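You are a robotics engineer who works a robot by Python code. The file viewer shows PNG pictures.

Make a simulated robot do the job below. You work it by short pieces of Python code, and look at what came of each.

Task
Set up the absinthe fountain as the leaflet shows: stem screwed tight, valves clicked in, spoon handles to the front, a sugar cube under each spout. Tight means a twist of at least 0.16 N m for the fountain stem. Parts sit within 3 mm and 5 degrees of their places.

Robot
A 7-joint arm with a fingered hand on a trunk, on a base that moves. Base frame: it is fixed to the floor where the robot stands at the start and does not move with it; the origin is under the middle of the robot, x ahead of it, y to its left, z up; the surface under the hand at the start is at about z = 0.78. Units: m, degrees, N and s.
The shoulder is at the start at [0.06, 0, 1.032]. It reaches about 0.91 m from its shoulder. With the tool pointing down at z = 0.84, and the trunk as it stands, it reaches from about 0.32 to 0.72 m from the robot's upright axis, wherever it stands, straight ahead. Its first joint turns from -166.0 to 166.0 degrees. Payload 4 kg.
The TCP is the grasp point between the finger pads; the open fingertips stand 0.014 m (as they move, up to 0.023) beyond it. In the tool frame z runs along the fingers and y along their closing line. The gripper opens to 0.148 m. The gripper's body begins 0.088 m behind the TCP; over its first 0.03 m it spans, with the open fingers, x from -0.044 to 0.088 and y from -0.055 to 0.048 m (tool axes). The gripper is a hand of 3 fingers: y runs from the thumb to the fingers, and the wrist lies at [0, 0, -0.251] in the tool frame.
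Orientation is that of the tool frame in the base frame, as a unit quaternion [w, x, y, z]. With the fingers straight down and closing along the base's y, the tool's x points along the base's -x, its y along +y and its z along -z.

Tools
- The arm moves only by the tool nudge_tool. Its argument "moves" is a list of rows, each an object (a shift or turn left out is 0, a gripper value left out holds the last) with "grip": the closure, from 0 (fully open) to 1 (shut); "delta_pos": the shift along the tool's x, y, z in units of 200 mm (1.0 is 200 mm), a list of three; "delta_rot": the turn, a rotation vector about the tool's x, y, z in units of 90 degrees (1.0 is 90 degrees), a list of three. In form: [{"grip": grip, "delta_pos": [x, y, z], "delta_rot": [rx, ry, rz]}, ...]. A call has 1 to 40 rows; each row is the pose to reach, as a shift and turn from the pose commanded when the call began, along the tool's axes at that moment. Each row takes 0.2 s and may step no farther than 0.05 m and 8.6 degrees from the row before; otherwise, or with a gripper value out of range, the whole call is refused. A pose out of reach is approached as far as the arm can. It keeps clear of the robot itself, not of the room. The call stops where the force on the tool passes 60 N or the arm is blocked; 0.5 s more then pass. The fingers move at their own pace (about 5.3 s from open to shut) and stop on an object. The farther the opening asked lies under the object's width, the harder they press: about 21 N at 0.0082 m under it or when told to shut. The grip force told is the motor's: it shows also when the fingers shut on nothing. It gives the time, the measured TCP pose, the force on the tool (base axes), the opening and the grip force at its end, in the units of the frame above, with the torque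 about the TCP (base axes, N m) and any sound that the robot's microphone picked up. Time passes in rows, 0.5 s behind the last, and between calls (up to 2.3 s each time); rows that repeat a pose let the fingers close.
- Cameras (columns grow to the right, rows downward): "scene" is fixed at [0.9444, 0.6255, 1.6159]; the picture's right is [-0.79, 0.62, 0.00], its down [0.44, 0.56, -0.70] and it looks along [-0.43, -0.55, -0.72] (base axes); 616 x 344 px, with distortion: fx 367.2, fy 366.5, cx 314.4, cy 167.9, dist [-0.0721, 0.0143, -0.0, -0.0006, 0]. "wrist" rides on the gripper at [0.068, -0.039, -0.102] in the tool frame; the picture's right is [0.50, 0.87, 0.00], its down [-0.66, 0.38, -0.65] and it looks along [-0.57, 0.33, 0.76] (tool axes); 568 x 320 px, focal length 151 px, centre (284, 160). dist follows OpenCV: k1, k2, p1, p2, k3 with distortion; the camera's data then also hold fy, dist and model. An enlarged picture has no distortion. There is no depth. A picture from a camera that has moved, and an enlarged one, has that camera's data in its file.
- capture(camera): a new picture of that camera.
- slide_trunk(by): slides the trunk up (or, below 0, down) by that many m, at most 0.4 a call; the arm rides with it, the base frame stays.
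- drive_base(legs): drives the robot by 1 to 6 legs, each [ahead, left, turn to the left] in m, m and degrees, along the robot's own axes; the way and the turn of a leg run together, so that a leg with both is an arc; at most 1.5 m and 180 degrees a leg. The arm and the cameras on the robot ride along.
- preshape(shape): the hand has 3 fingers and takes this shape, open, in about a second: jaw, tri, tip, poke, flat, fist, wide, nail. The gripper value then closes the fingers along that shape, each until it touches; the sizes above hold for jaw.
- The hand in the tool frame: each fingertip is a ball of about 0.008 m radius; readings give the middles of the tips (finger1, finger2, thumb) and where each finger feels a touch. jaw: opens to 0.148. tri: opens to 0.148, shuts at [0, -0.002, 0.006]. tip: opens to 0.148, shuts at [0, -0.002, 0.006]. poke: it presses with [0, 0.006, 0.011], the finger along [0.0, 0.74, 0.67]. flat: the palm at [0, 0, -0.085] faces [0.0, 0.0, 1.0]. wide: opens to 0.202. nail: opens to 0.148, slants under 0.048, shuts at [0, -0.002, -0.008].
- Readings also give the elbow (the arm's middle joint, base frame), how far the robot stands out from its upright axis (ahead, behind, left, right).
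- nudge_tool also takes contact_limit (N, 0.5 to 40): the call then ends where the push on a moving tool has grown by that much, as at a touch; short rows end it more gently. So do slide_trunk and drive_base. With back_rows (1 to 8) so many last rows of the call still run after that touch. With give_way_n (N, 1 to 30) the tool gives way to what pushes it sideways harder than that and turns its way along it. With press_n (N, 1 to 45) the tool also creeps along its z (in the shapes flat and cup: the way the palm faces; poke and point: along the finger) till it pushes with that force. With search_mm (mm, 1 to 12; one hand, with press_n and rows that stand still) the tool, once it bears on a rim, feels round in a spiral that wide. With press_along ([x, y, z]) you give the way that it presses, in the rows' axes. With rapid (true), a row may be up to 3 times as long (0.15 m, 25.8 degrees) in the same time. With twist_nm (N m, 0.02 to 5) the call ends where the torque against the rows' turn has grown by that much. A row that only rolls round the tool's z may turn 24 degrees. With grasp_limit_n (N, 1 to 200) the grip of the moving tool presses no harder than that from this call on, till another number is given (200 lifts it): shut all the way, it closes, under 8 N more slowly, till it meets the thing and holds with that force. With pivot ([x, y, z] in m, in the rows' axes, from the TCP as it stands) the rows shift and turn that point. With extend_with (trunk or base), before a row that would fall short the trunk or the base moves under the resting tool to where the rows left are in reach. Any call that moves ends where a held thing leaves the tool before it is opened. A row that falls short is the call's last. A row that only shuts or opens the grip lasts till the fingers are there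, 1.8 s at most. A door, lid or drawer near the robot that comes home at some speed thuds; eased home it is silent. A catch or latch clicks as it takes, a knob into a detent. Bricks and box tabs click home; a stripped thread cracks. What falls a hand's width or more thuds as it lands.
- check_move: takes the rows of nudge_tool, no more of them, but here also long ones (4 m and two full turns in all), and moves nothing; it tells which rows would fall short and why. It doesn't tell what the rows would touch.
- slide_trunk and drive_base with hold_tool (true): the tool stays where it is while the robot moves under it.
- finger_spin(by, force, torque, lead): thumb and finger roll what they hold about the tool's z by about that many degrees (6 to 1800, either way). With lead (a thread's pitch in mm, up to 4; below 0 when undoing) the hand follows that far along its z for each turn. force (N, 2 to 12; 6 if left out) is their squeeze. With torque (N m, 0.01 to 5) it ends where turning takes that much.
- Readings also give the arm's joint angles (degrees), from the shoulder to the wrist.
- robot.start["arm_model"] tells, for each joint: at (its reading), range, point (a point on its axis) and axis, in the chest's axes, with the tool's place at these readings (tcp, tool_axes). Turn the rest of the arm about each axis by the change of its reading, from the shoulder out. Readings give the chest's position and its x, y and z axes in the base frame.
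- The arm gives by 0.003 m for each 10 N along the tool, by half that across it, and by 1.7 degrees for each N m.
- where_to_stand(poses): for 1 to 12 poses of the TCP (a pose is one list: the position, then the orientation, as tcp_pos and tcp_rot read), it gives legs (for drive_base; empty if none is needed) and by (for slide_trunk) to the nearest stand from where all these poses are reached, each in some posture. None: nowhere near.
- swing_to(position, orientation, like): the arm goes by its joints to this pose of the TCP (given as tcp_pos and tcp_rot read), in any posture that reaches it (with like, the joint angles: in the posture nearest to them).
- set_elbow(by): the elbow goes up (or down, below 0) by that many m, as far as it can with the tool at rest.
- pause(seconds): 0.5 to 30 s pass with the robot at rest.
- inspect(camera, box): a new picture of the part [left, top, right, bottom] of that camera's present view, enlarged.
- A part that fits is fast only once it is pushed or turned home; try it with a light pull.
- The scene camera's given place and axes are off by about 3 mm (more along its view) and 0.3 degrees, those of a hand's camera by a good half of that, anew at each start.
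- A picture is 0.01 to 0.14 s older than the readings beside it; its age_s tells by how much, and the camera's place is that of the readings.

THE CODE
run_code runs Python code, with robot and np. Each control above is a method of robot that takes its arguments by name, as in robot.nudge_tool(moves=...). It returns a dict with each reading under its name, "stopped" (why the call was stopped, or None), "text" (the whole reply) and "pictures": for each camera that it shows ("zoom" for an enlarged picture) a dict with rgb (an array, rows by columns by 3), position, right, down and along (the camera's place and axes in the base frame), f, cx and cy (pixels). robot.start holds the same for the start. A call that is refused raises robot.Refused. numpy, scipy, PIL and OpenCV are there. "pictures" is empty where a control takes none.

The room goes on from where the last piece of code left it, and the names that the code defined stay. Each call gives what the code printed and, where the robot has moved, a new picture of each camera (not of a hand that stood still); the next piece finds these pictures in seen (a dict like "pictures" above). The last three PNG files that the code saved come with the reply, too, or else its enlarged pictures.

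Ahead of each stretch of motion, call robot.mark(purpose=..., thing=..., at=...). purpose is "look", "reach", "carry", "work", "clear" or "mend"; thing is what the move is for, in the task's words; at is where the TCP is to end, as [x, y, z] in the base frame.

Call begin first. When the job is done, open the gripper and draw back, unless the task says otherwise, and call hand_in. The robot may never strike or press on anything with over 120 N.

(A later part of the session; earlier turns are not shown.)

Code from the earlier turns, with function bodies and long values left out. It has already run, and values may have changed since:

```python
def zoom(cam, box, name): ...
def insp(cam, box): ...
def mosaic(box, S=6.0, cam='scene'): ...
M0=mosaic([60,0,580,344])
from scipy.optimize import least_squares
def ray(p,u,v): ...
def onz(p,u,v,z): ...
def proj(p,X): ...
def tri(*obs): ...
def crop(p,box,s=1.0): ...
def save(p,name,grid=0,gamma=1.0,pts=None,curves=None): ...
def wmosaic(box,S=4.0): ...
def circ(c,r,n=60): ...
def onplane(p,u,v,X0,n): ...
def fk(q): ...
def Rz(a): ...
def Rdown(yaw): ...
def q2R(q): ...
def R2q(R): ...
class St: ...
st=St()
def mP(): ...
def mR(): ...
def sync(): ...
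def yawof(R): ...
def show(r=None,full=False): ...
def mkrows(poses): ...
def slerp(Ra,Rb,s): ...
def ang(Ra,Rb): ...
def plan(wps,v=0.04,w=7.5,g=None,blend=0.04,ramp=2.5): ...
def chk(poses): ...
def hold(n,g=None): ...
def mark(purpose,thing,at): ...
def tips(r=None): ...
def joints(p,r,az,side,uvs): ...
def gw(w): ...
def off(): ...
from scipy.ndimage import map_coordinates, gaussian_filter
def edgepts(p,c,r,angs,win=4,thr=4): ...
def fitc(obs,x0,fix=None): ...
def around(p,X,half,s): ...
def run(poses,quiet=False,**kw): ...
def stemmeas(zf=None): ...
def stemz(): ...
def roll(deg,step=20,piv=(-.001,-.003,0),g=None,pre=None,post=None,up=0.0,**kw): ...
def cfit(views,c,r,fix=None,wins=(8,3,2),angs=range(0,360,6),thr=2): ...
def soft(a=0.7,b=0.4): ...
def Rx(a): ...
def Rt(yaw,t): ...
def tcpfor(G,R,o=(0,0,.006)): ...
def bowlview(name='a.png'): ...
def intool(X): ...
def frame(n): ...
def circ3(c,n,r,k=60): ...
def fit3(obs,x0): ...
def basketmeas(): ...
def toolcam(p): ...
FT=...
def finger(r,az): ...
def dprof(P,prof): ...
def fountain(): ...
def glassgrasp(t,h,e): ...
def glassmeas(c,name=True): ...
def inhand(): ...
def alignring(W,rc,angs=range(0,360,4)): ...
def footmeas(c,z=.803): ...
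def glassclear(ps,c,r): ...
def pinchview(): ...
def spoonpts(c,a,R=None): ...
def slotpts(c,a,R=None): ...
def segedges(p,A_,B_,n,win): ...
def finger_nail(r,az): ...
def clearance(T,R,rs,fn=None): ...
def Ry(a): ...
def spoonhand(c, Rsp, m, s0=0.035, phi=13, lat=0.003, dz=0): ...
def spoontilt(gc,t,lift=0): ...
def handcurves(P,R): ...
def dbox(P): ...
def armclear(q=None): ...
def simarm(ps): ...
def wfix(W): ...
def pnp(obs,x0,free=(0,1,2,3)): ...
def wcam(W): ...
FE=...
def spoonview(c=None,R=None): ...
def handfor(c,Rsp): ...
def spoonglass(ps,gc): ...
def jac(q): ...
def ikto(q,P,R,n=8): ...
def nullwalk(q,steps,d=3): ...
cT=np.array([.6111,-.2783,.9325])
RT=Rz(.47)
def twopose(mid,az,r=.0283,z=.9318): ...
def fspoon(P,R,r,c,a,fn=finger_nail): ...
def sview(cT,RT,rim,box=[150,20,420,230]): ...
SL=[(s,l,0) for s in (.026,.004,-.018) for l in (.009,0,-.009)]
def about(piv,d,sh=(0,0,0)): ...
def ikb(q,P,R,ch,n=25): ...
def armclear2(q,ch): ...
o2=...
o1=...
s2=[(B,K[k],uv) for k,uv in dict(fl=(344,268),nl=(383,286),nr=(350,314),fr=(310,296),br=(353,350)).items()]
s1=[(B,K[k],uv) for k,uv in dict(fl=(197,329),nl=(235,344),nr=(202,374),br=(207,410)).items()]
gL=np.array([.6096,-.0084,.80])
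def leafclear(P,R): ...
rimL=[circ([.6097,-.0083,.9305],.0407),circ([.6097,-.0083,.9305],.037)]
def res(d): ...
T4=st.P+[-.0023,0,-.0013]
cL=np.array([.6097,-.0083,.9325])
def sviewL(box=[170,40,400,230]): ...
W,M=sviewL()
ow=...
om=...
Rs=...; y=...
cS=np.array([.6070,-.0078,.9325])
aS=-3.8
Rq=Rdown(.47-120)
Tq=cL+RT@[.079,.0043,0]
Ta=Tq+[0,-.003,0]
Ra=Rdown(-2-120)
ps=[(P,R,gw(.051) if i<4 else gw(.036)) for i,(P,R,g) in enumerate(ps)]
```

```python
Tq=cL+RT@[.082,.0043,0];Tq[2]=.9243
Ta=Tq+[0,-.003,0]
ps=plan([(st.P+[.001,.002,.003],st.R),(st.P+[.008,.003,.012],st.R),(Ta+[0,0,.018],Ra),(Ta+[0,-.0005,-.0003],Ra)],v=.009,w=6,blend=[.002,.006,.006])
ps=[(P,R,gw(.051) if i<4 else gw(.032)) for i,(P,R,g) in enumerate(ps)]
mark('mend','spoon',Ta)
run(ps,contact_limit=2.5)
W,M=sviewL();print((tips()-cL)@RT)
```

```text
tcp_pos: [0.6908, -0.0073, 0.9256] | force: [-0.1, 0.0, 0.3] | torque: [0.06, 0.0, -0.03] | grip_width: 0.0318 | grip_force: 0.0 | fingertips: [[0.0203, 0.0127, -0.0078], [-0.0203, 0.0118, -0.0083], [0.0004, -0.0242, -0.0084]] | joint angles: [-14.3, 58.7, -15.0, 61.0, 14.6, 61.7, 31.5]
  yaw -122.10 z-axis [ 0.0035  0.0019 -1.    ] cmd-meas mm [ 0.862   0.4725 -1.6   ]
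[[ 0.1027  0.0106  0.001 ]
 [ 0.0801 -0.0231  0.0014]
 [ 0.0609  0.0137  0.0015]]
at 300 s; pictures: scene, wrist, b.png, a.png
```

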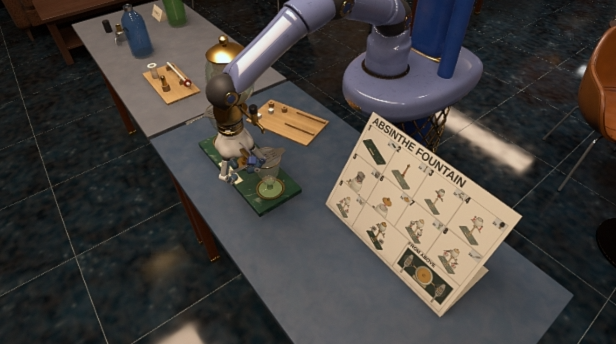

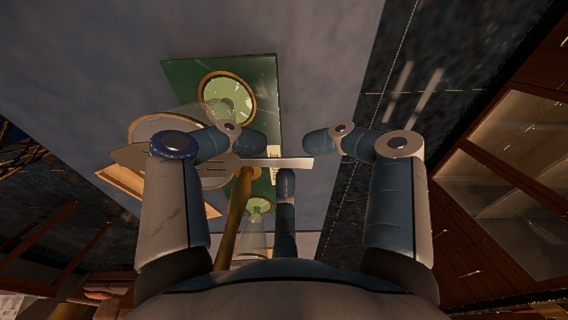

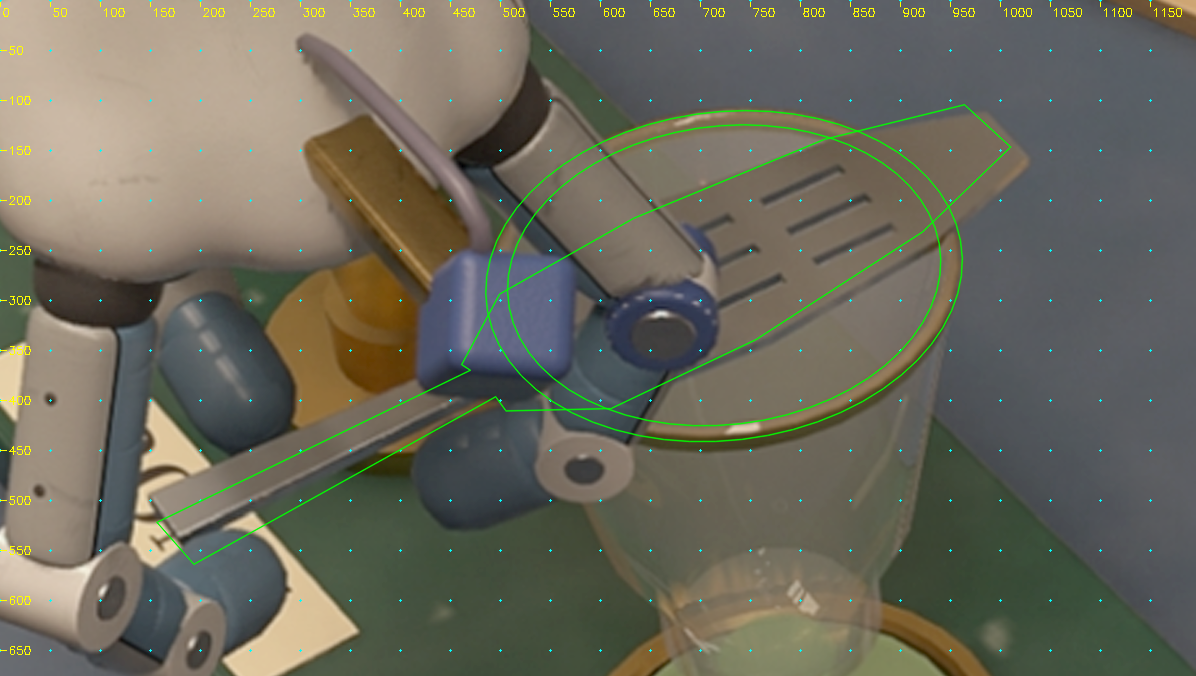

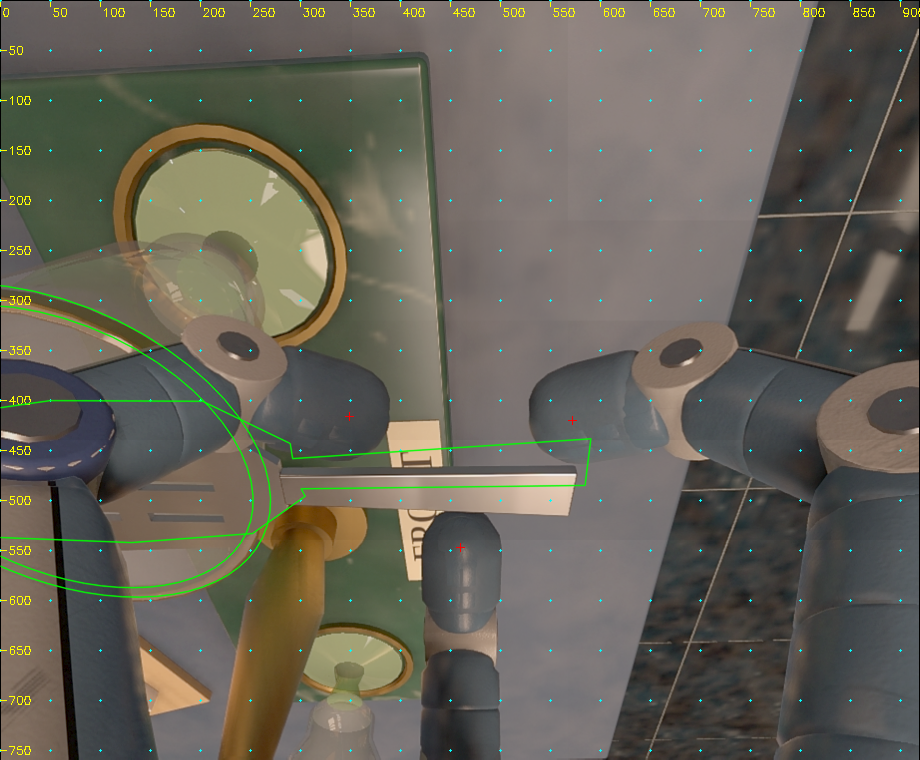

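```python
om=[(M,SL[i],uv) for i,uv in {6:(855,244),7:(829,214),8:(803,185)}.items()]+[(M,FE[k],uv) for k,uv in dict(tipL=(1029,158),tipR=(986,113),endL=(178,536),endR=(148,498)).items()]
y,Rs,e=pnp(om,list(cL)+[.5,0,0],(0,1,3));print(y,e)
ow=[(W,FE[k],uv) for k,uv in dict(endL=(576,475),endR=(569,515),rootL=(282,477),rootR=(286,504)).items()]+[(W,SL[2],(187,518))]
yw,Rw,e=pnp(ow,y,(0,2,3));print(yw,e);print((tips()-yw[:3])@Rw)
print(cfit([(M,list(range(30,150,5))+list(range(205,270,5)))],[.6097,-.0083,.9305],.037,{2:.9305}))
tz=((tips()-yw[:3])@Rw)[:,2].mean();assert -.0025<tz<.0015
T5=Tq+[-.0015,0,-.0003-max(0,tz+.0005)]
mark('mend','spoon',T5)
ps=plan([(T5,Rq)],v=.0015,w=1);n=len(ps)
run([(P,R,gw(.026) if i<2 else gw(.0225)) for i,(P,R,g) in enumerate(ps)]+[(T5,Rq,gw(.0175))]*2,grasp_limit_n=1.2)
W,M=sviewL([100,40,380,230]);print((tips()-cL)@RT)
```

```text
[ 0.6078 -0.0078  0.9325 -3.3125  0.      0.    ] [-0.6  0.6 -0.7  0.6 -0.7  0.6  0.2 -0.4  0.4 -0.3  0.8  0.   0.4 -1. ]
[ 0.6071 -0.0078  0.9346 -3.5268  0.      0.    ] [ 0.1 -0.5 -0.4  0.4 -0.3 -0.2  0.3  0.4  0.3  0. ]
[[ 0.1044  0.0174 -0.0011]
 [ 0.0842 -0.0179 -0.0007]
 [ 0.0624  0.0175 -0.0006]]
(array([ 0.6092, -0.007 ,  0.9305,  0.0363]), 7e-05)
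tcp_pos: [0.6909, -0.0027, 0.925] | force: [-0.5, 0.6, 0.4] | mean force: [-0.06, -0.14, 0.1] | torque: [-0.01, 0.02, 0.03] | grip_width: 0.0187 | grip_force: 0.1 | fingertips: [[0.0142, 0.0078, -0.0085], [-0.0151, 0.0093, -0.0077], [-0.0007, -0.0171, -0.0082]] | joint angles: [-14.4, 58.6, -14.5, 61.3, 14.1, 61.6, 29.7]
  yaw -119.84 z-axis [ 0.0027 -0.0007 -1.    ] cmd-meas mm [-0.738  -0.6275 -1.    ]
[[ 0.0951  0.0133  0.001 ]
 [ 0.0816 -0.0128  0.0002]
 [ 0.0661  0.013   0.0007]]
at 303 s; pictures: scene, wrist, b.png, a.png
```

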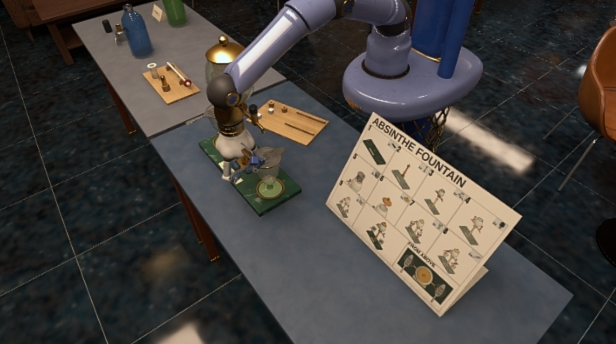

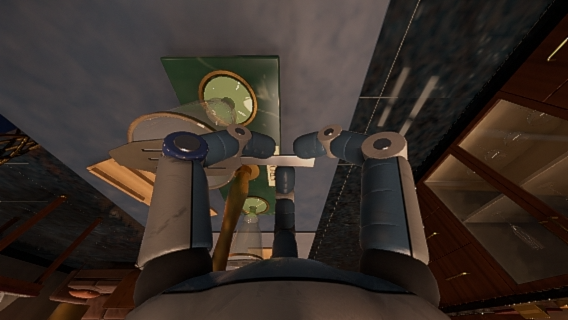

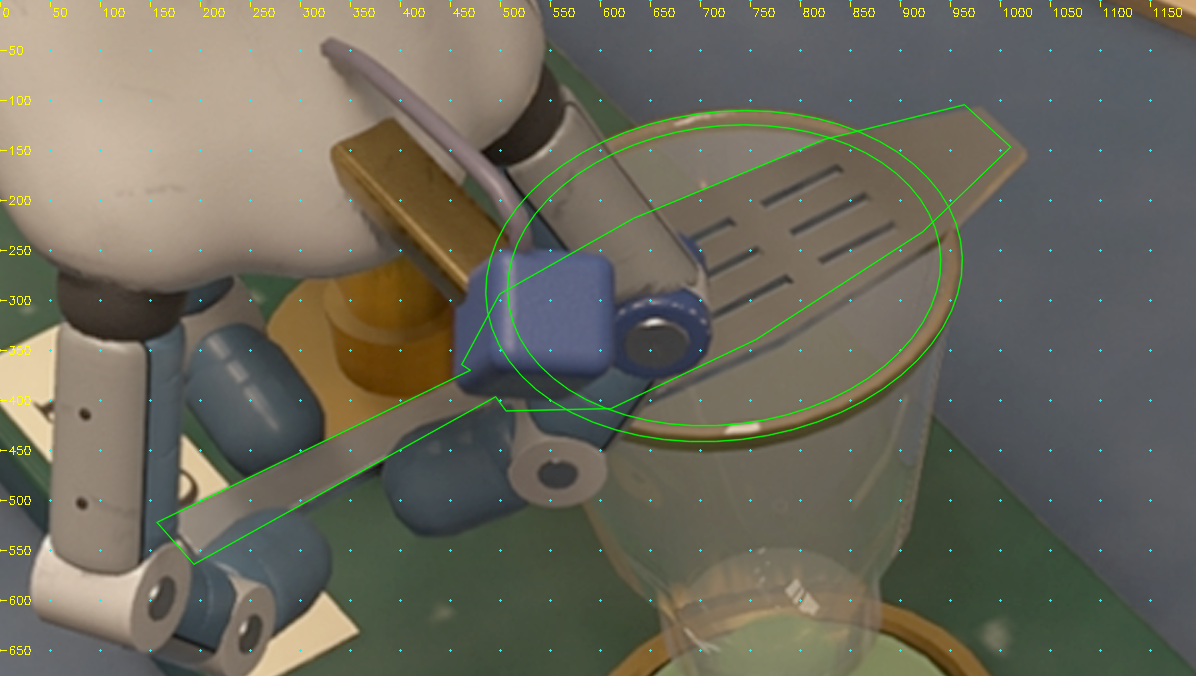

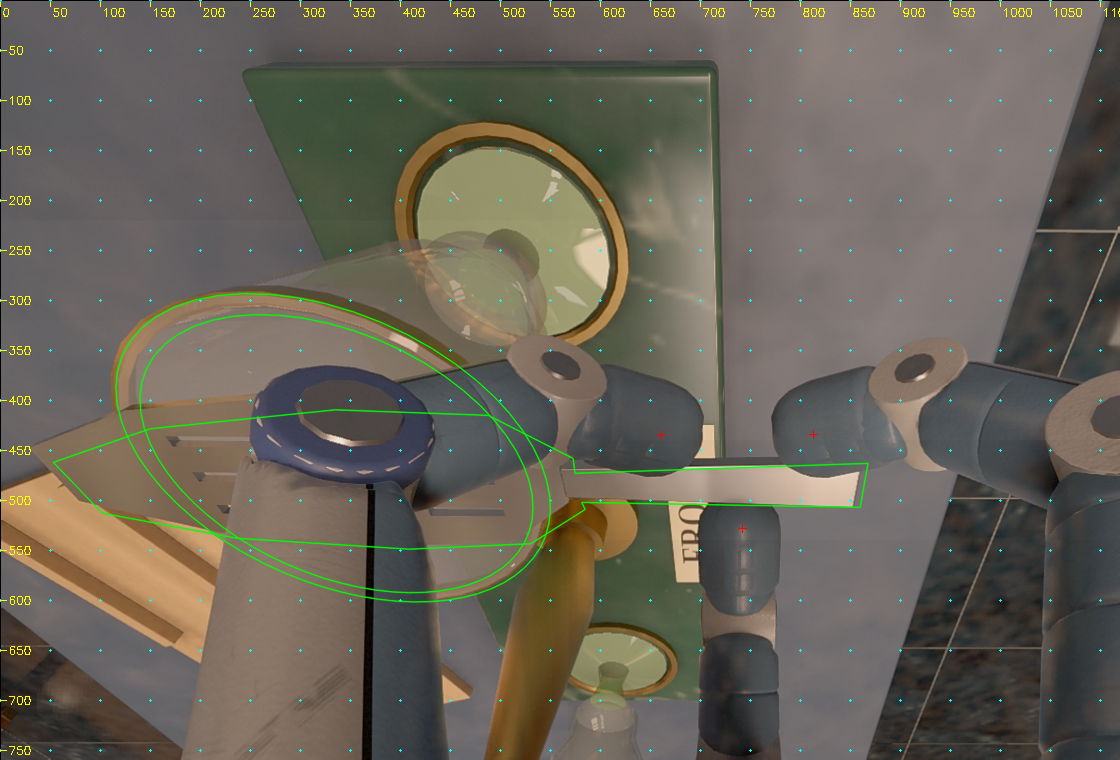

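```python
def slotfit(p,x0,idx,free=(0,1,3)):
    # dark-slot matching in a scene picture
    im=gaussian_filter(p['rgb'].astype(float).mean(2),1.5)
    ss=np.linspace(-.0082,.0082,15)
    A=np.array([[SL[i][0]+s,SL[i][1],0] for i in idx for s in ss])
    def cost(x):
        uv=proj(p,np.array([x[0]/1000,x[1]/1000,x0[2]])+A@Rz(x[2]).T);return map_coordinates(im,[uv[:,1],uv[:,0]],order=1).mean()
    from scipy.optimize import minimize
    b=min((minimize(cost,[x0[0]*1000+dx,x0[1]*1000+dy,x0[3]],method='Nelder-Mead',options=dict(initial_simplex=np.array([x0[0]*1000+dx,x0[1]*1000+dy,x0[3]])+np.vstack([np.zeros(3),np.eye(3)]))) for dx in (-2,0,2) for dy in (-2,0,2)),key=lambda s:s.fun)
    return np.round(b.x,2)
print(slotfit(M,list(cL)+[0],[3,6,7,8]))
mark('mend','spoon',st.P)
run(hold(2,gw(.0145)),grasp_limit_n=1.2)
W,M=sviewL([100,40,380,230]);print((tips()-cL)@RT);print(slotfit(M,list(cL)+[0],[3,6,7,8]))
```

```text
[606.07  -7.44  -0.48]
tcp_pos: [0.6909, -0.0027, 0.925] | force: [0.2, -0.3, 0.7] | mean force: [-0.04, -0.31, 0.11] | torque: [-0.01, 0.04, 0.0] | grip_width: 0.0173 | grip_force: 0.9 | fingertips: [[0.0139, 0.0069, -0.008], [-0.0153, 0.0084, -0.008], [-0.0005, -0.0163, -0.0083]] | touch: [[0.0075, 0.0112, -0.0075], [-0.0092, 0.0055, -0.0082], -] | joint angles: [-14.4, 58.6, -14.5, 61.3, 14.1, 61.6, 29.7]
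  yaw -119.84 z-axis [ 0.0027 -0.0007 -1.    ] cmd-meas mm [-0.738  -0.6275 -1.    ]
[[ 0.0942  0.0135  0.0005]
 [ 0.0808 -0.0125  0.0005]
 [ 0.0669  0.0127  0.0008]]
[605.84  -7.29  -0.55]
at 304 s; pictures: scene, wrist, b.png, a.png
```

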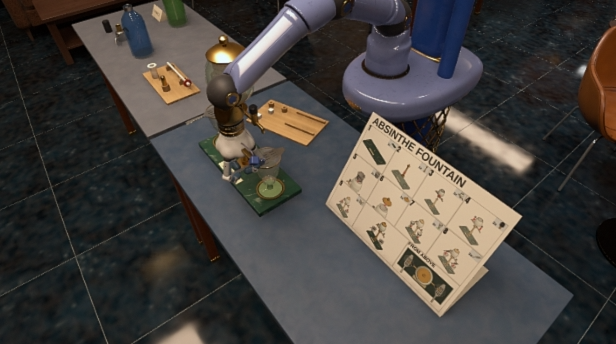

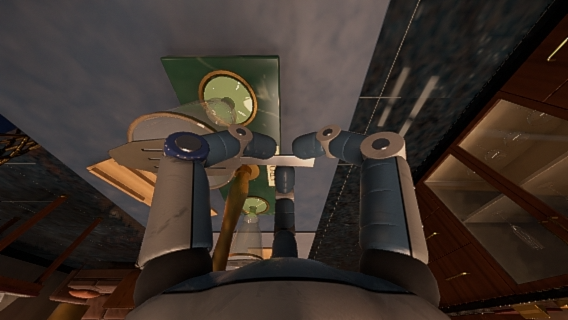

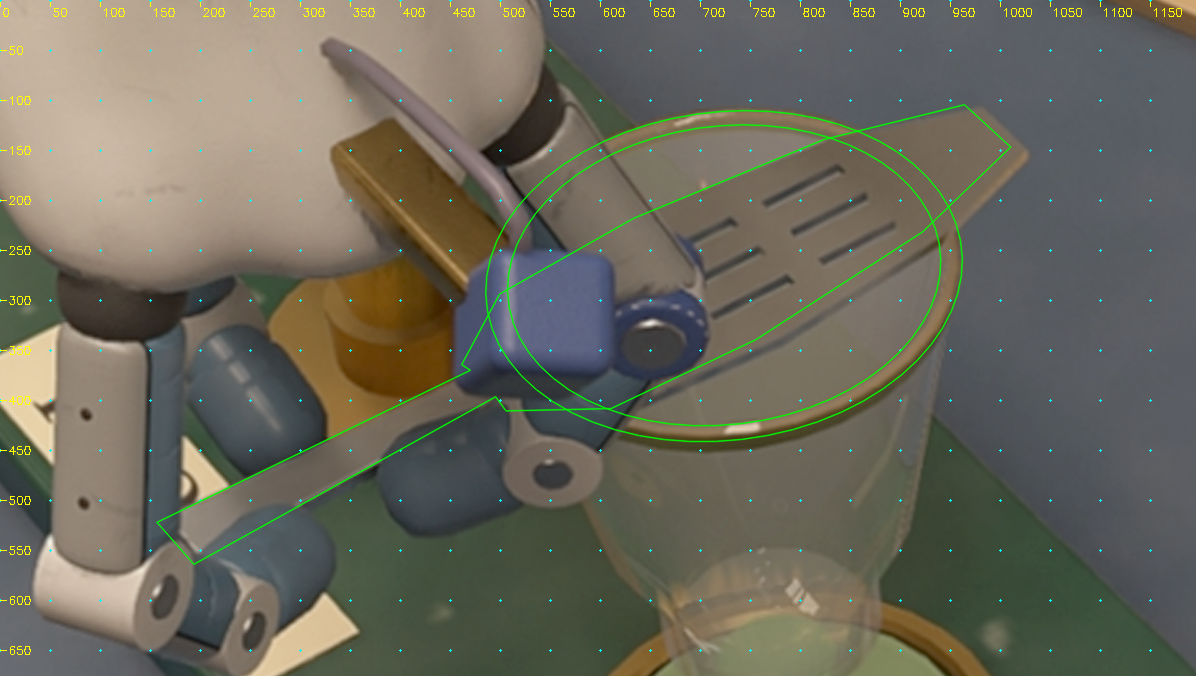

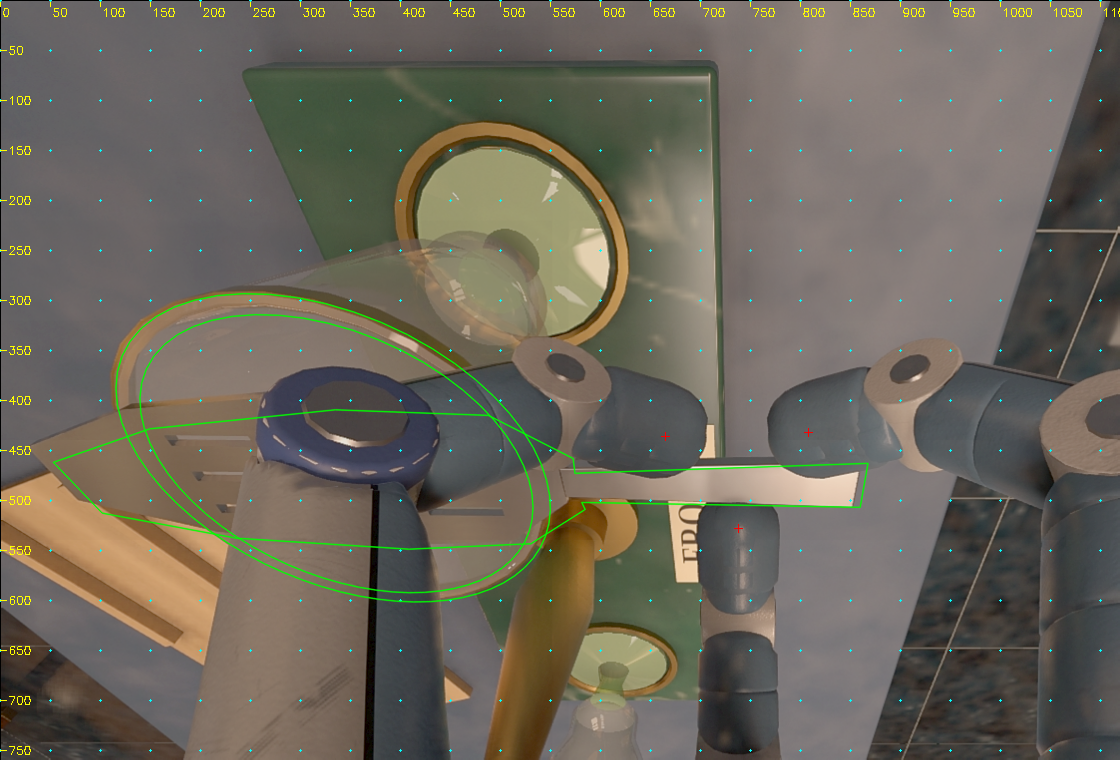

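```python
Tc,Rc=about(cL+RT@[.07,0,0],.8,[.0031,0,0])
mark('mend','spoon',Tc)
run(plan([(Tc,Rc)],v=.0012,w=1))
W,M=sviewL([100,40,380,230]);print(slotfit(M,list(cL)+[0],[3,6,7,8]))
```

```text
tcp_pos: [0.6912, -0.0034, 0.9255] | force: [0.9, -0.4, 0.1] | torque: [0.02, 0.01, 0.0] | grip_width: 0.0168 | grip_force: 1.7 | fingertips: [[0.0135, 0.0068, -0.0076], [-0.0153, 0.0084, -0.008], [-0.0005, -0.0163, -0.0083]] | touch: [[0.0071, 0.0118, -0.0069], [-0.0088, 0.0049, -0.0085], [-0.0062, -0.0128, -0.0082]] | joint angles: [-14.2, 59.1, -14.3, 60.2, 13.9, 62.2, 28.9]
  yaw -118.92 z-axis [ 0.0027 -0.0007 -1.    ] cmd-meas mm [ 1.9995  0.2182 -1.5   ]
[607.87  -5.98  -1.4 ]
at 305 s; pictures: scene, wrist, b.png, a.png
```

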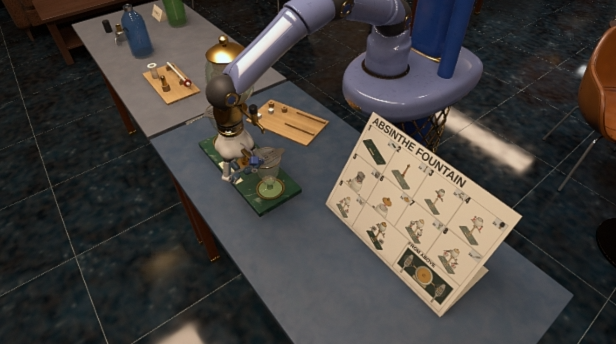

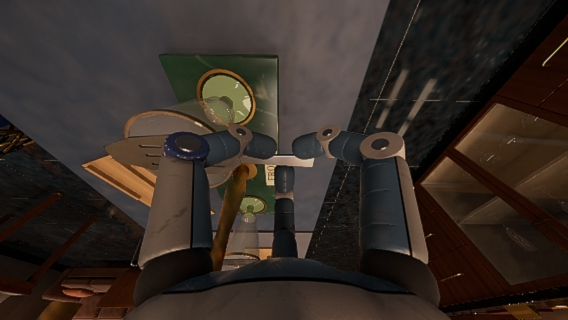

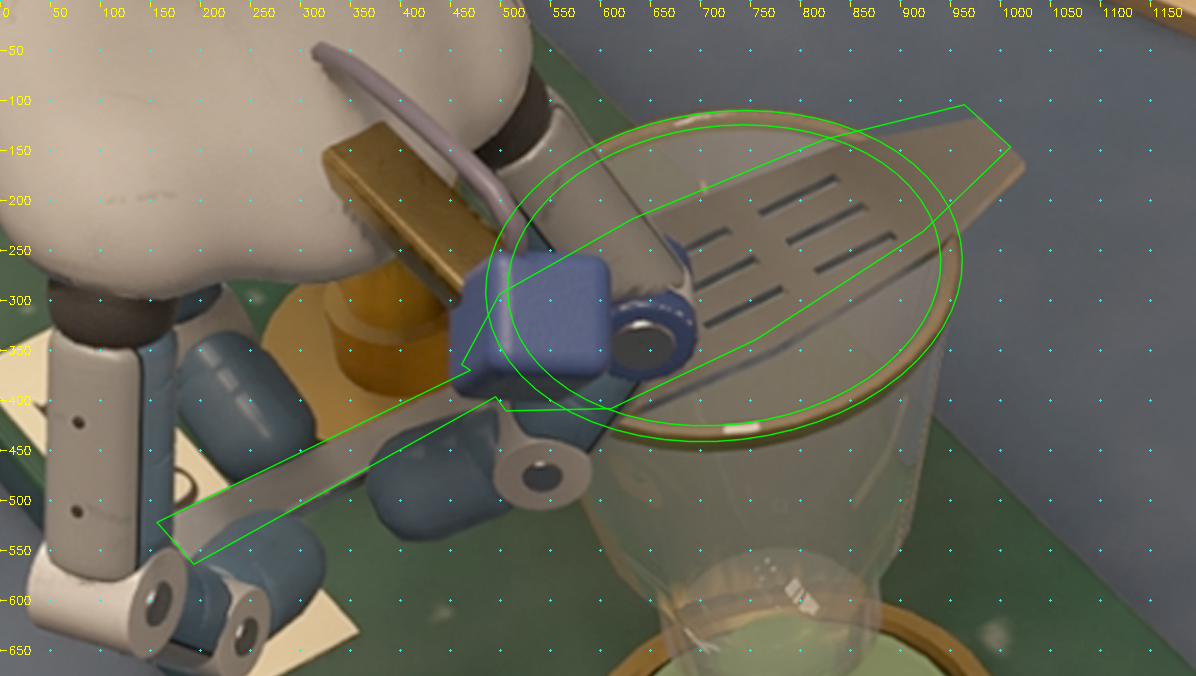

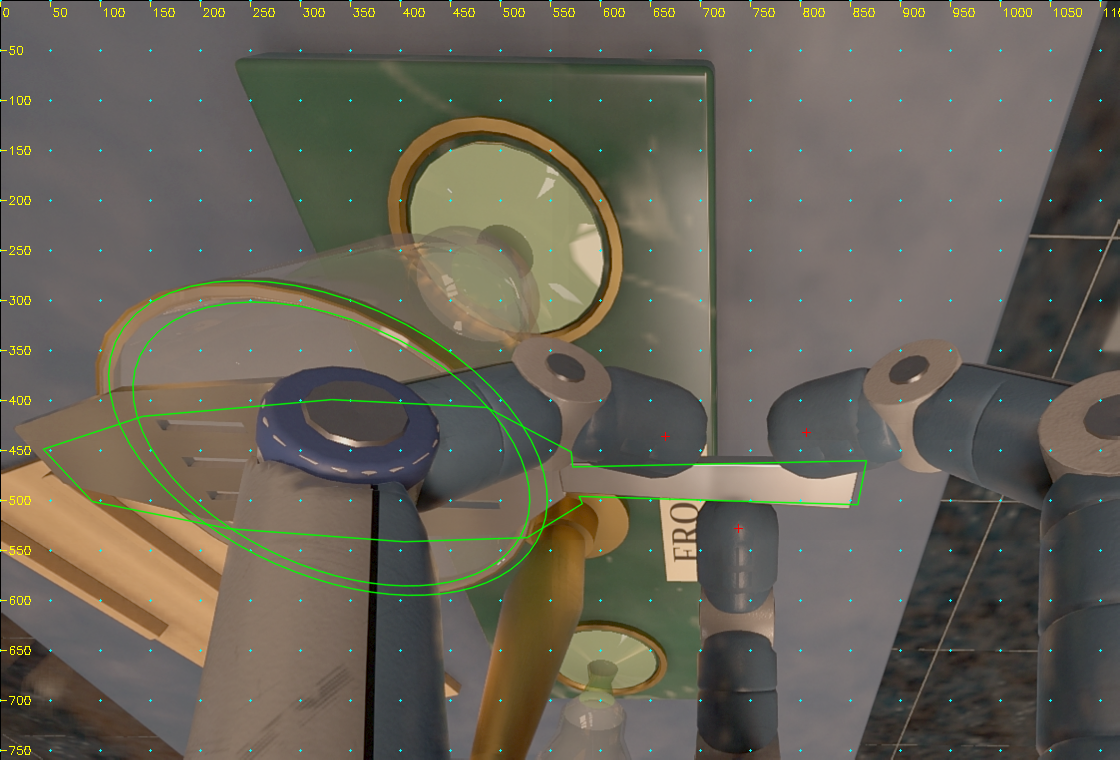

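```python
Tc,Rc=about(cL+RT@[.07,0,0],1.9,[.0015,0,0])
mark('mend','spoon',Tc)
run(plan([(Tc,Rc)],v=.0012,w=1))
W,M=sviewL([100,40,380,230]);print(slotfit(M,list(cL)+[0],[3,6,7,8]))
```

```text
tcp_pos: [0.6951, -0.0023, 0.9256] | force: [-0.4, 0.5, -0.2] | torque: [0.0, 0.02, -0.02] | grip_width: 0.0168 | grip_force: 1.4 | fingertips: [[0.0135, 0.0068, -0.0076], [-0.0153, 0.0084, -0.008], [-0.0005, -0.0163, -0.0083]] | touch: [-, [-0.0087, 0.0054, -0.0087], [-0.0057, -0.0132, -0.0081]] | joint angles: [-13.9, 59.5, -14.0, 59.3, 13.5, 62.6, 27.4]
  yaw -116.97 z-axis [ 0.001  -0.0017 -1.    ] cmd-meas mm [-0.5585 -0.4367 -1.6   ]
[495.03   5.72  65.92]
at 306 s; pictures: scene, wrist, b.png, a.png
```

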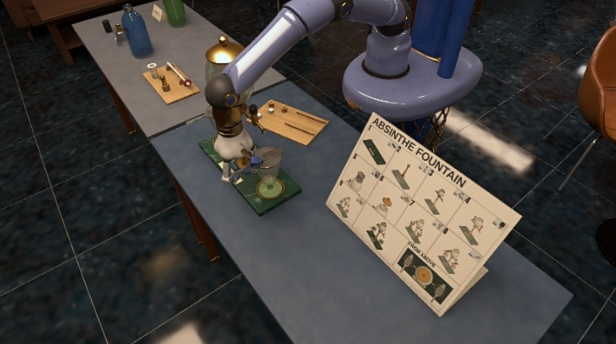

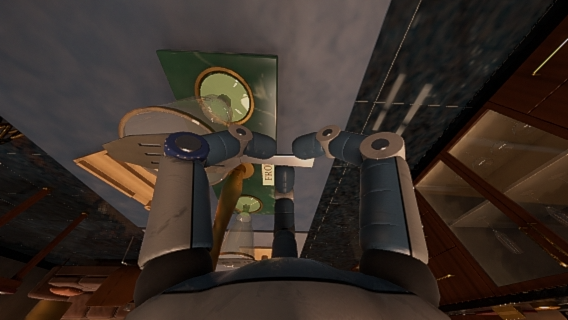

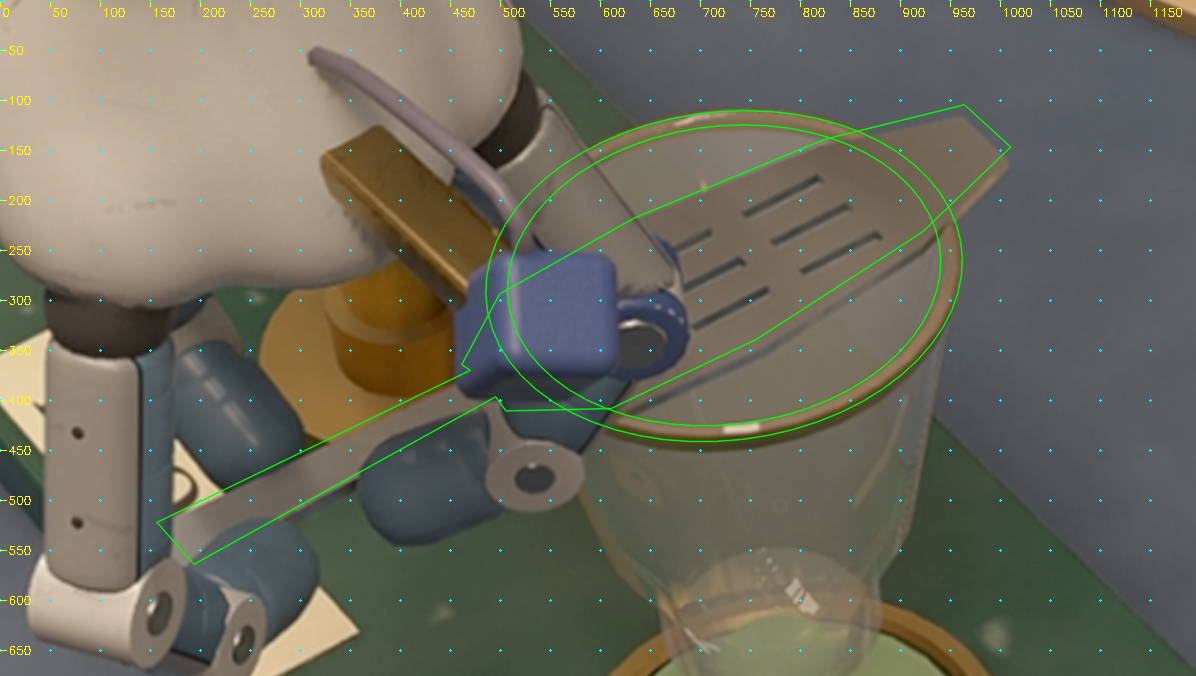

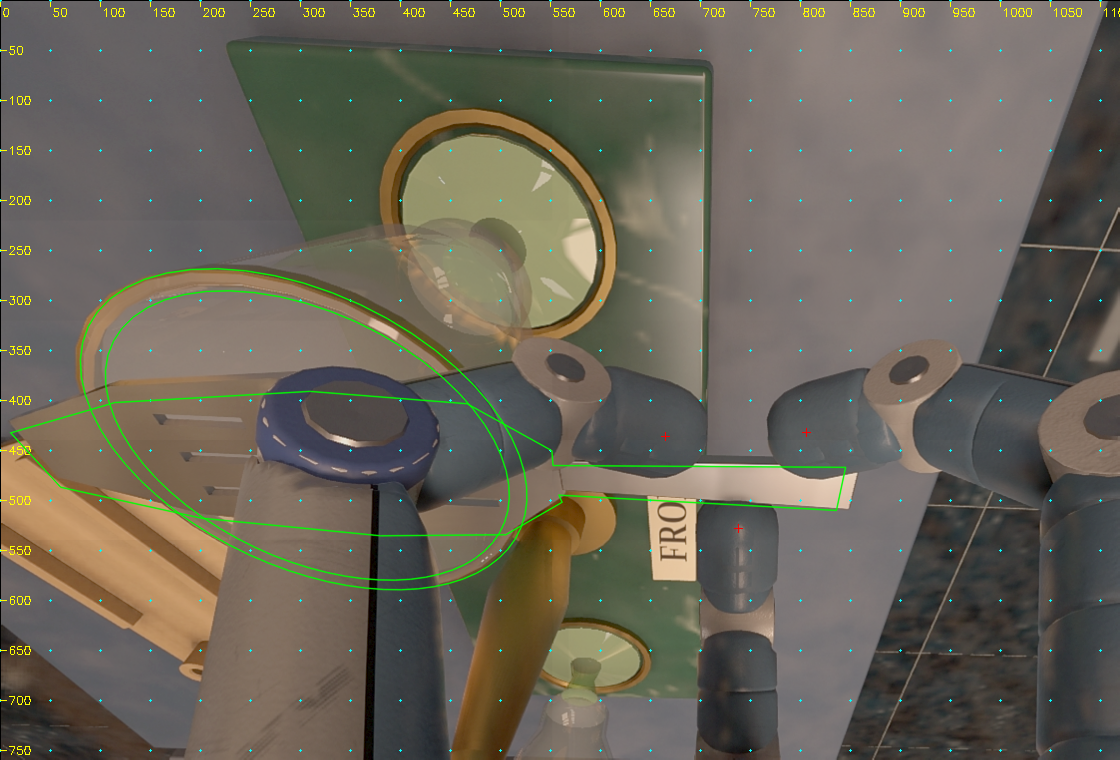

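```python
om=[(M,SL[i],uv) for i,uv in {6:(841,254),7:(811,225),8:(783,197)}.items()]+[(M,FE[k],uv) for k,uv in dict(tipL=(1008,159),tipR=(962,115)).items()]
for z in (.9325,.933): print(pnp(om,[.61,-.008,z,0.1,0,0],(0,1))[::2])
ow=[(W,FE[k],uv) for k,uv in dict(endR=(849,508),rootL=(558,464),rootR=(562,491),tipL=(8,424)).items()]+[(W,np.array(SL[i])+[-.0085,0,0],uv) for i,uv in {6:(156,418),7:(184,456),8:(207,490)}.items()]+[(W,np.array(SL[2])+[.0085,0,0],(498,504))]
print(pnp(ow,[.61,-.008,.933,0.1,0,0],(0,1,3))[::2]);print(pnp(ow,[.61,-.008,.933,0.1,0,0],(0,1,2,3))[::2])
print(fitc([(W,[(78,370),(95,318),(150,279),(220,269),(300,282),(380,318),(440,365),(470,574),(500,555)])],[.61,-.008,.9305,.0404],{2:.9305}))
print(fitc([(M,[(620,133),(680,115),(750,109),(820,118),(962,260),(945,330),(900,382),(830,422),(740,440),(660,437)])],[.61,-.008,.9305,.0404],{2:.9305}))
save(crop(M,[560,80,1060,470],2.2),'b.png',50,.7,curves=[circ([.6097,-.0083,.9305],.0404)])
```

```text
(array([ 0.6111, -0.0065,  0.9325,  0.1   ,  0.    ,  0.    ]), array([-0.3,  0.2, -0.2,  0.2, -0.4,  0.2,  0.4, -0.4,  0.5, -0.2]))
(array([ 0.6113, -0.0061,  0.933 ,  0.1   ,  0.    ,  0.    ]), array([-0.3,  0.2, -0.2,  0.2, -0.4,  0.2,  0.5, -0.4,  0.5, -0.2]))
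(array([ 0.6112, -0.0061,  0.933 , -0.135 ,  0.    ,  0.    ]), array([-1.3,  0.1,  0.1, -0.8,  0.4, -0.1, -0.6, -0.3,  0.3,  0.6, -0.2,  0.4, -0.1,  0.3,  1.4, -0.4]))
(array([ 0.6112, -0.0061,  0.9331, -0.1072,  0.    ,  0.    ]), array([-1.2,  0.1,  0.2, -0.8,  0.5, -0.1, -0.7, -0.3,  0.3,  0.7, -0.2,  0.4, -0.1,  0.4,  1.4, -0.3]))
(array([ 0.6092, -0.0085,  0.9305,  0.0406]), 0.00017)
(array([ 0.6094, -0.0081,  0.9305,  0.041 ]), 0.0002)
at 306 s; pictures: b.png
```

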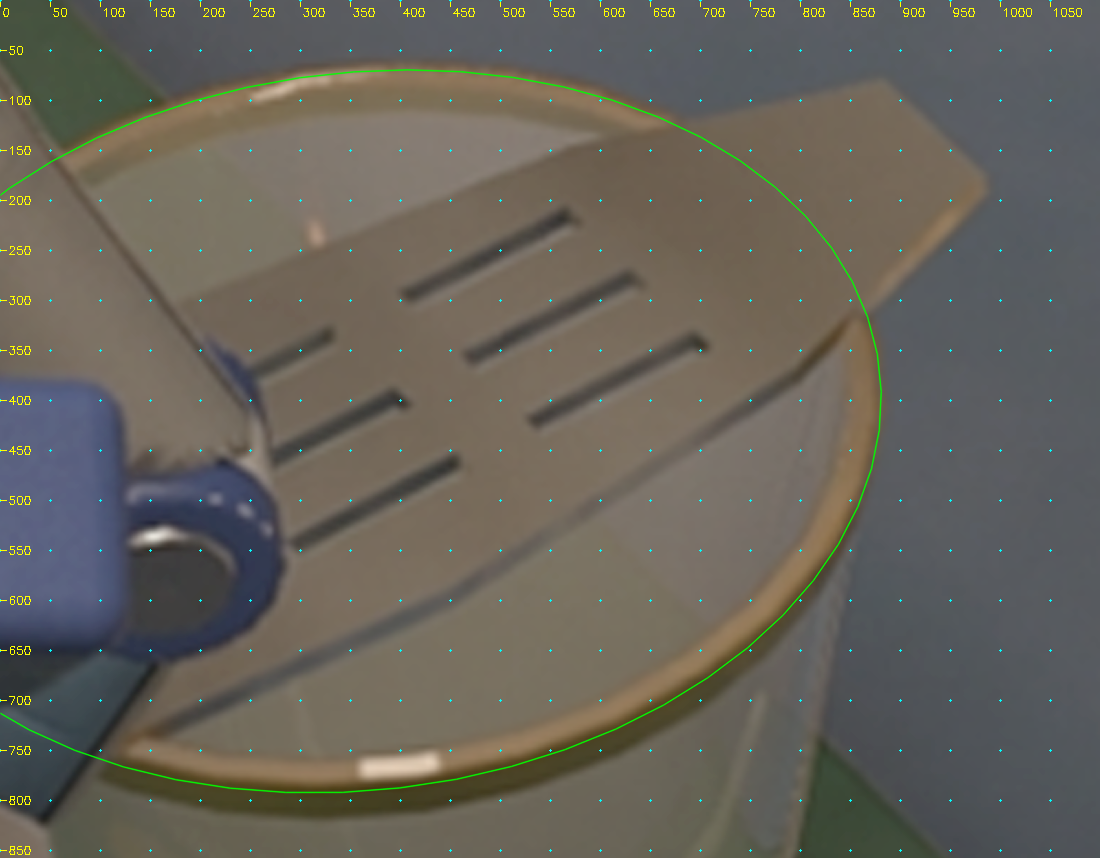

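```python
Tc,Rc=about(cL+RT@[.07,0,0],.5,[-.0014,-.0014,0])
mark('mend','spoon',Tc)
run(plan([(Tc,Rc)],v=.0012,w=1))
W,M=sviewL([100,40,380,230])
def slotfit(p,x0,idx):
    im=gaussian_filter(p['rgb'].astype(float).mean(2),1.5)
    ss=np.linspace(-.0082,.0082,15)
    A=np.array([[SL[i][0]+s,SL[i][1],0] for i in idx for s in ss])
    def cost(x):
        uv=proj(p,np.array([x[0]/1000,x[1]/1000,x0[2]])+A@Rz(x[2]).T);return map_coordinates(im,[uv[:,1],uv[:,0]],order=1,cval=255).mean()+100*(np.hypot(x[0]-x0[0]*1000,x[1]-x0[1]*1000)>6)
    from scipy.optimize import minimize
    b=min((minimize(cost,[x0[0]*1000+dx,x0[1]*1000+dy,x0[3]],method='Nelder-Mead',options=dict(initial_simplex=np.array([x0[0]*1000+dx,x0[1]*1000+dy,x0[3]])+np.vstack([np.zeros(3),np.eye(3)]))) for dx in (-2,0,2) for dy in (-2,0,2)),key=lambda s:s.fun)
    return np.round(b.x,2)
print(slotfit(M,[.6097,-.0083,.933,0],[3,6,7,8]))
```

```text
tcp_pos: [0.6936, -0.0036, 0.9246] | force: [0.1, 0.5, 0.6] | torque: [-0.04, 0.01, 0.0] | grip_width: 0.0168 | grip_force: 1.4 | fingertips: [[0.0135, 0.0068, -0.0076], [-0.0153, 0.0084, -0.008], [-0.0005, -0.0163, -0.0083]] | touch: [-, [-0.0079, 0.0043, -0.0084], [-0.0056, -0.0126, -0.0077]] | joint angles: [-13.8, 59.3, -13.9, 59.7, 13.4, 62.3, 26.8]
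  yaw -116.40 z-axis [ 0.0011 -0.0017 -1.    ] cmd-meas mm [-0.5026 -0.4073 -0.6   ]
[610.81  -9.     0.37]
at 307 s; pictures: scene, wrist, b.png, a.png
```

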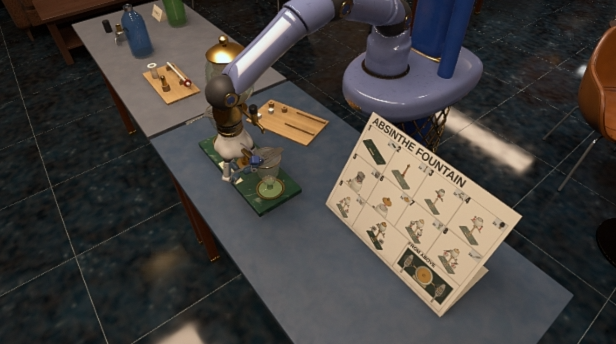

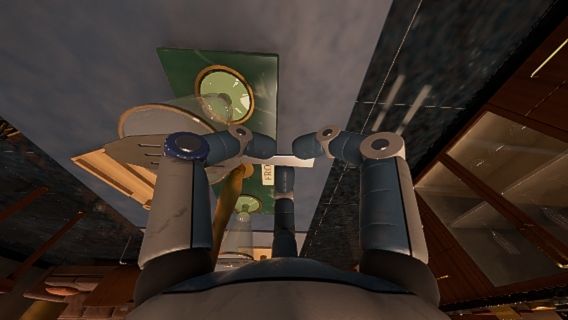

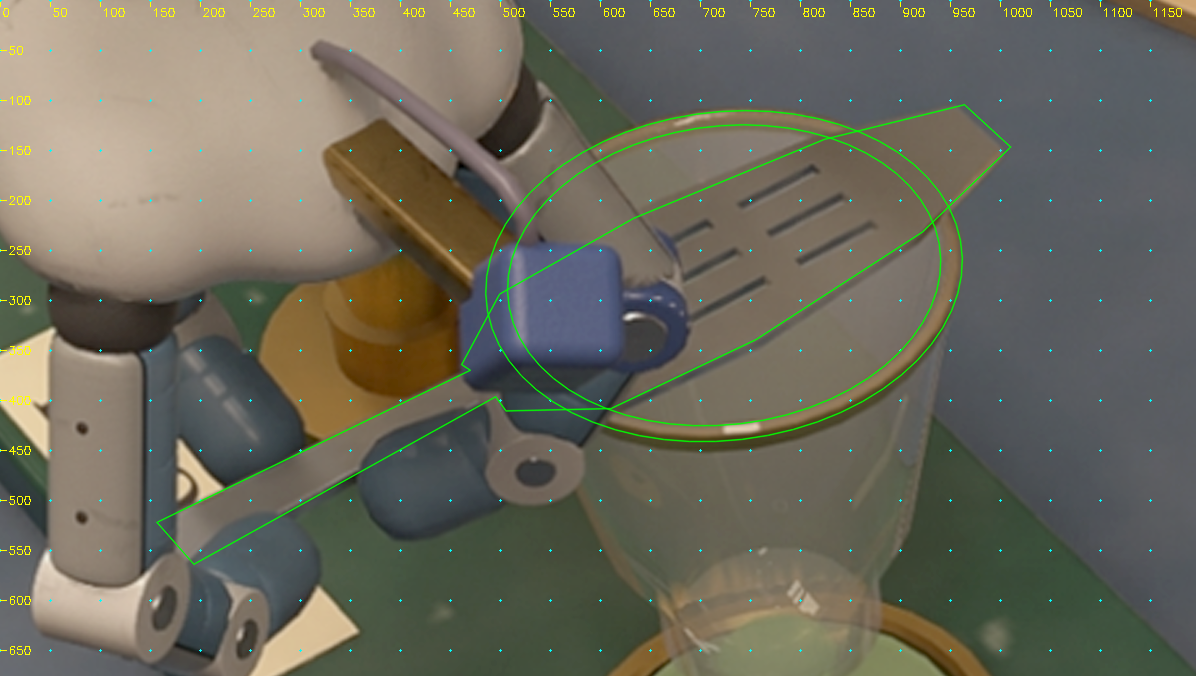

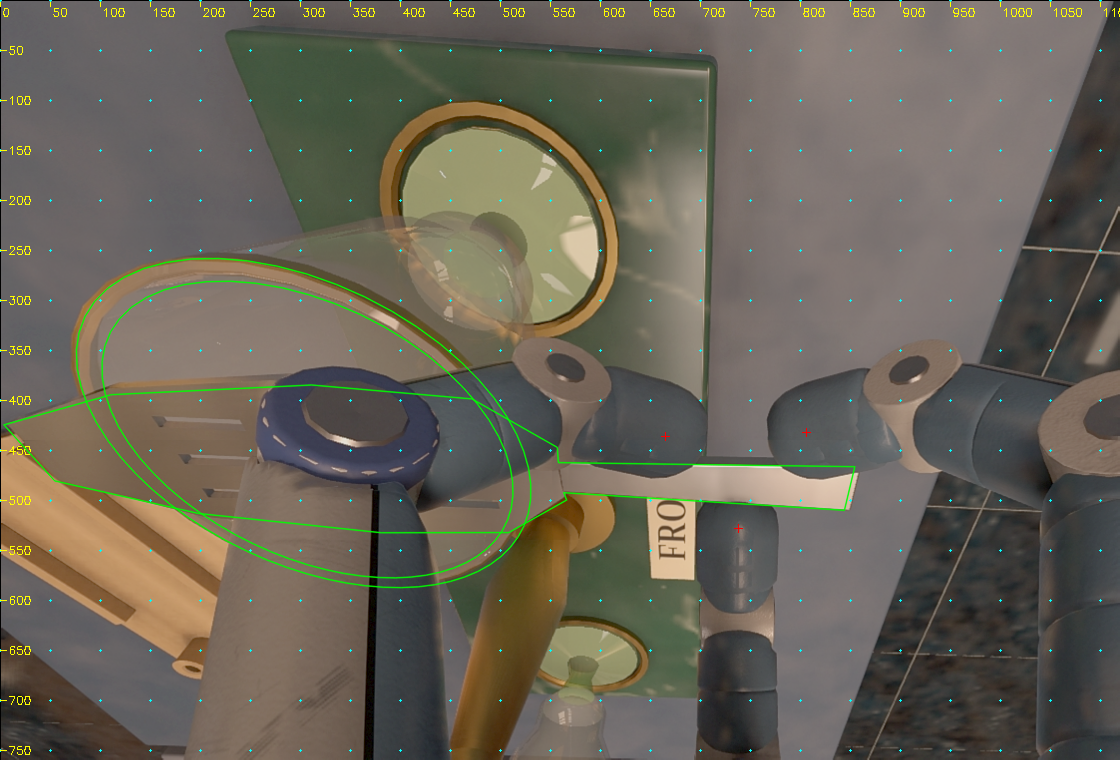

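```python
def cubefit(obs,x0,free):
    def full(x):
        y=np.array(x0,float);y[list(free)]=x;return y
    def res(x):
        y=full(x);R=Rz(y[3])@Ry(y[4])@Rx(y[5]);return np.concatenate([(proj(p,y[:3]+R@np.array(X)*y[6]/2)-np.array(uv))/p['f']*np.linalg.norm(y[:3]-p['position'])*1000 for p,X,uv in obs])
    s_=least_squares(res,np.array(x0,float)[list(free)],x_scale=np.array([.001,.001,.001,1,1,1,.001])[list(free)]);y=full(s_.x);return y,Rz(y[3])@Ry(y[4])@Rx(y[5]),np.round(s_.fun,1)
U=lambda o:[(p,np.array(X)/.008+[0,0,1],uv) for p,X,uv in o]
for o,x in ((o1+s1,[.4466,-.3305,.795,20,0,0,.016]),(o2+s2,[.3957,-.3276,.795,20,0,0,.016])):
    print(cubefit(U(o),x,(0,1,2,3,6))[::2])
print(FT)
def cubehand(G,azf,t,yo=.009):
    V=Rt(azf-270,t);return np.array(G,float)-V@[0,yo,.006],V@Rz(-120)
for c,az in ((cT,-89.53),(cL,90.47)):
    for t in (8,10,11,12,14,16):
        T,R=cubehand([c[0],c[1],.933+.0125],az,t);print(t,np.round(T,4),round(yawof(R)),clearance(T,R,[.018]*3),clearance(T,R,[.024]*3),fspoon(T,R,.016,c,.47,finger),fspoon(T,R,.024,c,.47,finger),glassclear([(T,R,0)],np.r_[c[:2],.8],.024))
```

```text
(array([ 0.4473, -0.3296,  0.7969, 19.0139,  0.    ,  0.    ,  0.0154]), array([ 0.7, -0. ,  0.1,  0.1, -0.5, -0.4,  0.1, -0.8,  0.2, -0.4,  0.3, -0.3, -0.7, -0.9, -0. , -0.3,  0.2, -1.3,  0.4,  0.2]))
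(array([ 0.3962, -0.3269,  0.7966, 16.185 ,  0.    ,  0.    ,  0.0154]), array([ 0.4, -0. , -0. , -0. ,  0. , -0.6,  0.5, -0.6,  0. , -0.3,  0. , -0.5, -0.1, -0.2, -0.2, -0.3, -0.2, -1.2,  0.2, -1.2,  0.2,  0.4]))
[[ 0.008   0.0427 -0.043   0.0274 -0.0115]
 [ 0.0263  0.055  -0.0462  0.0438 -0.0135]
 [ 0.038   0.0613 -0.049   0.054  -0.016 ]
 [ 0.059   0.0679 -0.0524  0.0689 -0.0178]
 [ 0.082   0.0672 -0.052   0.079  -0.0196]]
8 [ 0.6112 -0.288   0.9502] 120 [ 0.3 43.1 19.2 16.7] [ 0.3 43.1 19.6 17.1] [3.1 4.6 4.7] [8.3 4.9 4.9] 3.3
10 [ 0.6112 -0.2882  0.9498] 120 [ 3.5 45.9 19.8 17.3] [ 3.5 45.9 20.3 17.9] [2.3 4.6 4.6] [7.6 5.  5. ] 2.3
11 [ 0.6112 -0.2883  0.9497] 120 [ 3.9 47.2 20.1 17.6] [ 3.9 47.3 20.7 18.3] [1.9 4.5 4.6] [7.3 5.1 5.1] 1.8
12 [ 0.6112 -0.2884  0.9495] 120 [ 4.3 48.6 20.5 18. ] [ 4.3 48.6 21.1 18.7] [1.5 4.5 4.6] [7.  5.1 5.1] 1.4
14 [ 0.6112 -0.2885  0.9491] 120 [ 5.2 51.2 21.4 19. ] [ 5.2 51.3 22.1 19.6] [0.8 4.5 4.6] [6.3 5.2 5.3] 0.6
16 [ 0.6112 -0.2886  0.9488] 120 [ 6.6 53.8 22.4 19.9] [ 6.6 54.  23.  20.7] [-0.   4.5  4.5] [5.7 5.3 5.4] -0.2
8 [0.6096 0.0014 0.9502] -60 [-0.3 42.6 17.9 17.7] [-0.3 42.6 18.3 18.1] [3.1 4.7 4.6] [8.3 4.9 4.9] 3.3
10 [0.6096 0.0016 0.9498] -60 [ 3.2 45.3 18.5 18.3] [ 3.2 45.3 19.  18.8] [2.3 4.6 4.6] [7.6 5.  5. ] 2.3
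11 [0.6096 0.0017 0.9497] -60 [ 3.8 46.6 18.8 18.6] [ 3.8 46.7 19.4 19.2] [1.9 4.6 4.5] [7.3 5.1 5.1] 1.8
12 [0.6096 0.0018 0.9495] -60 [ 4.2 48.  19.2 19. ] [ 4.2 48.  19.9 19.7] [1.5 4.6 4.5] [7.  5.1 5.1] 1.4
14 [0.6096 0.0019 0.9491] -60 [ 5.  50.6 20.1 19.9] [ 5.  50.7 20.7 20.5] [0.8 4.6 4.5] [6.3 5.3 5.2] 0.6
16 [0.6096 0.002  0.9488] -60 [ 6.3 53.2 21.  20.8] [ 6.3 53.4 21.7 21.5] [-0.   4.5  4.5] [5.7 5.4 5.3] -0.2
at 307 s; pictures: none, as the robot has not moved
```

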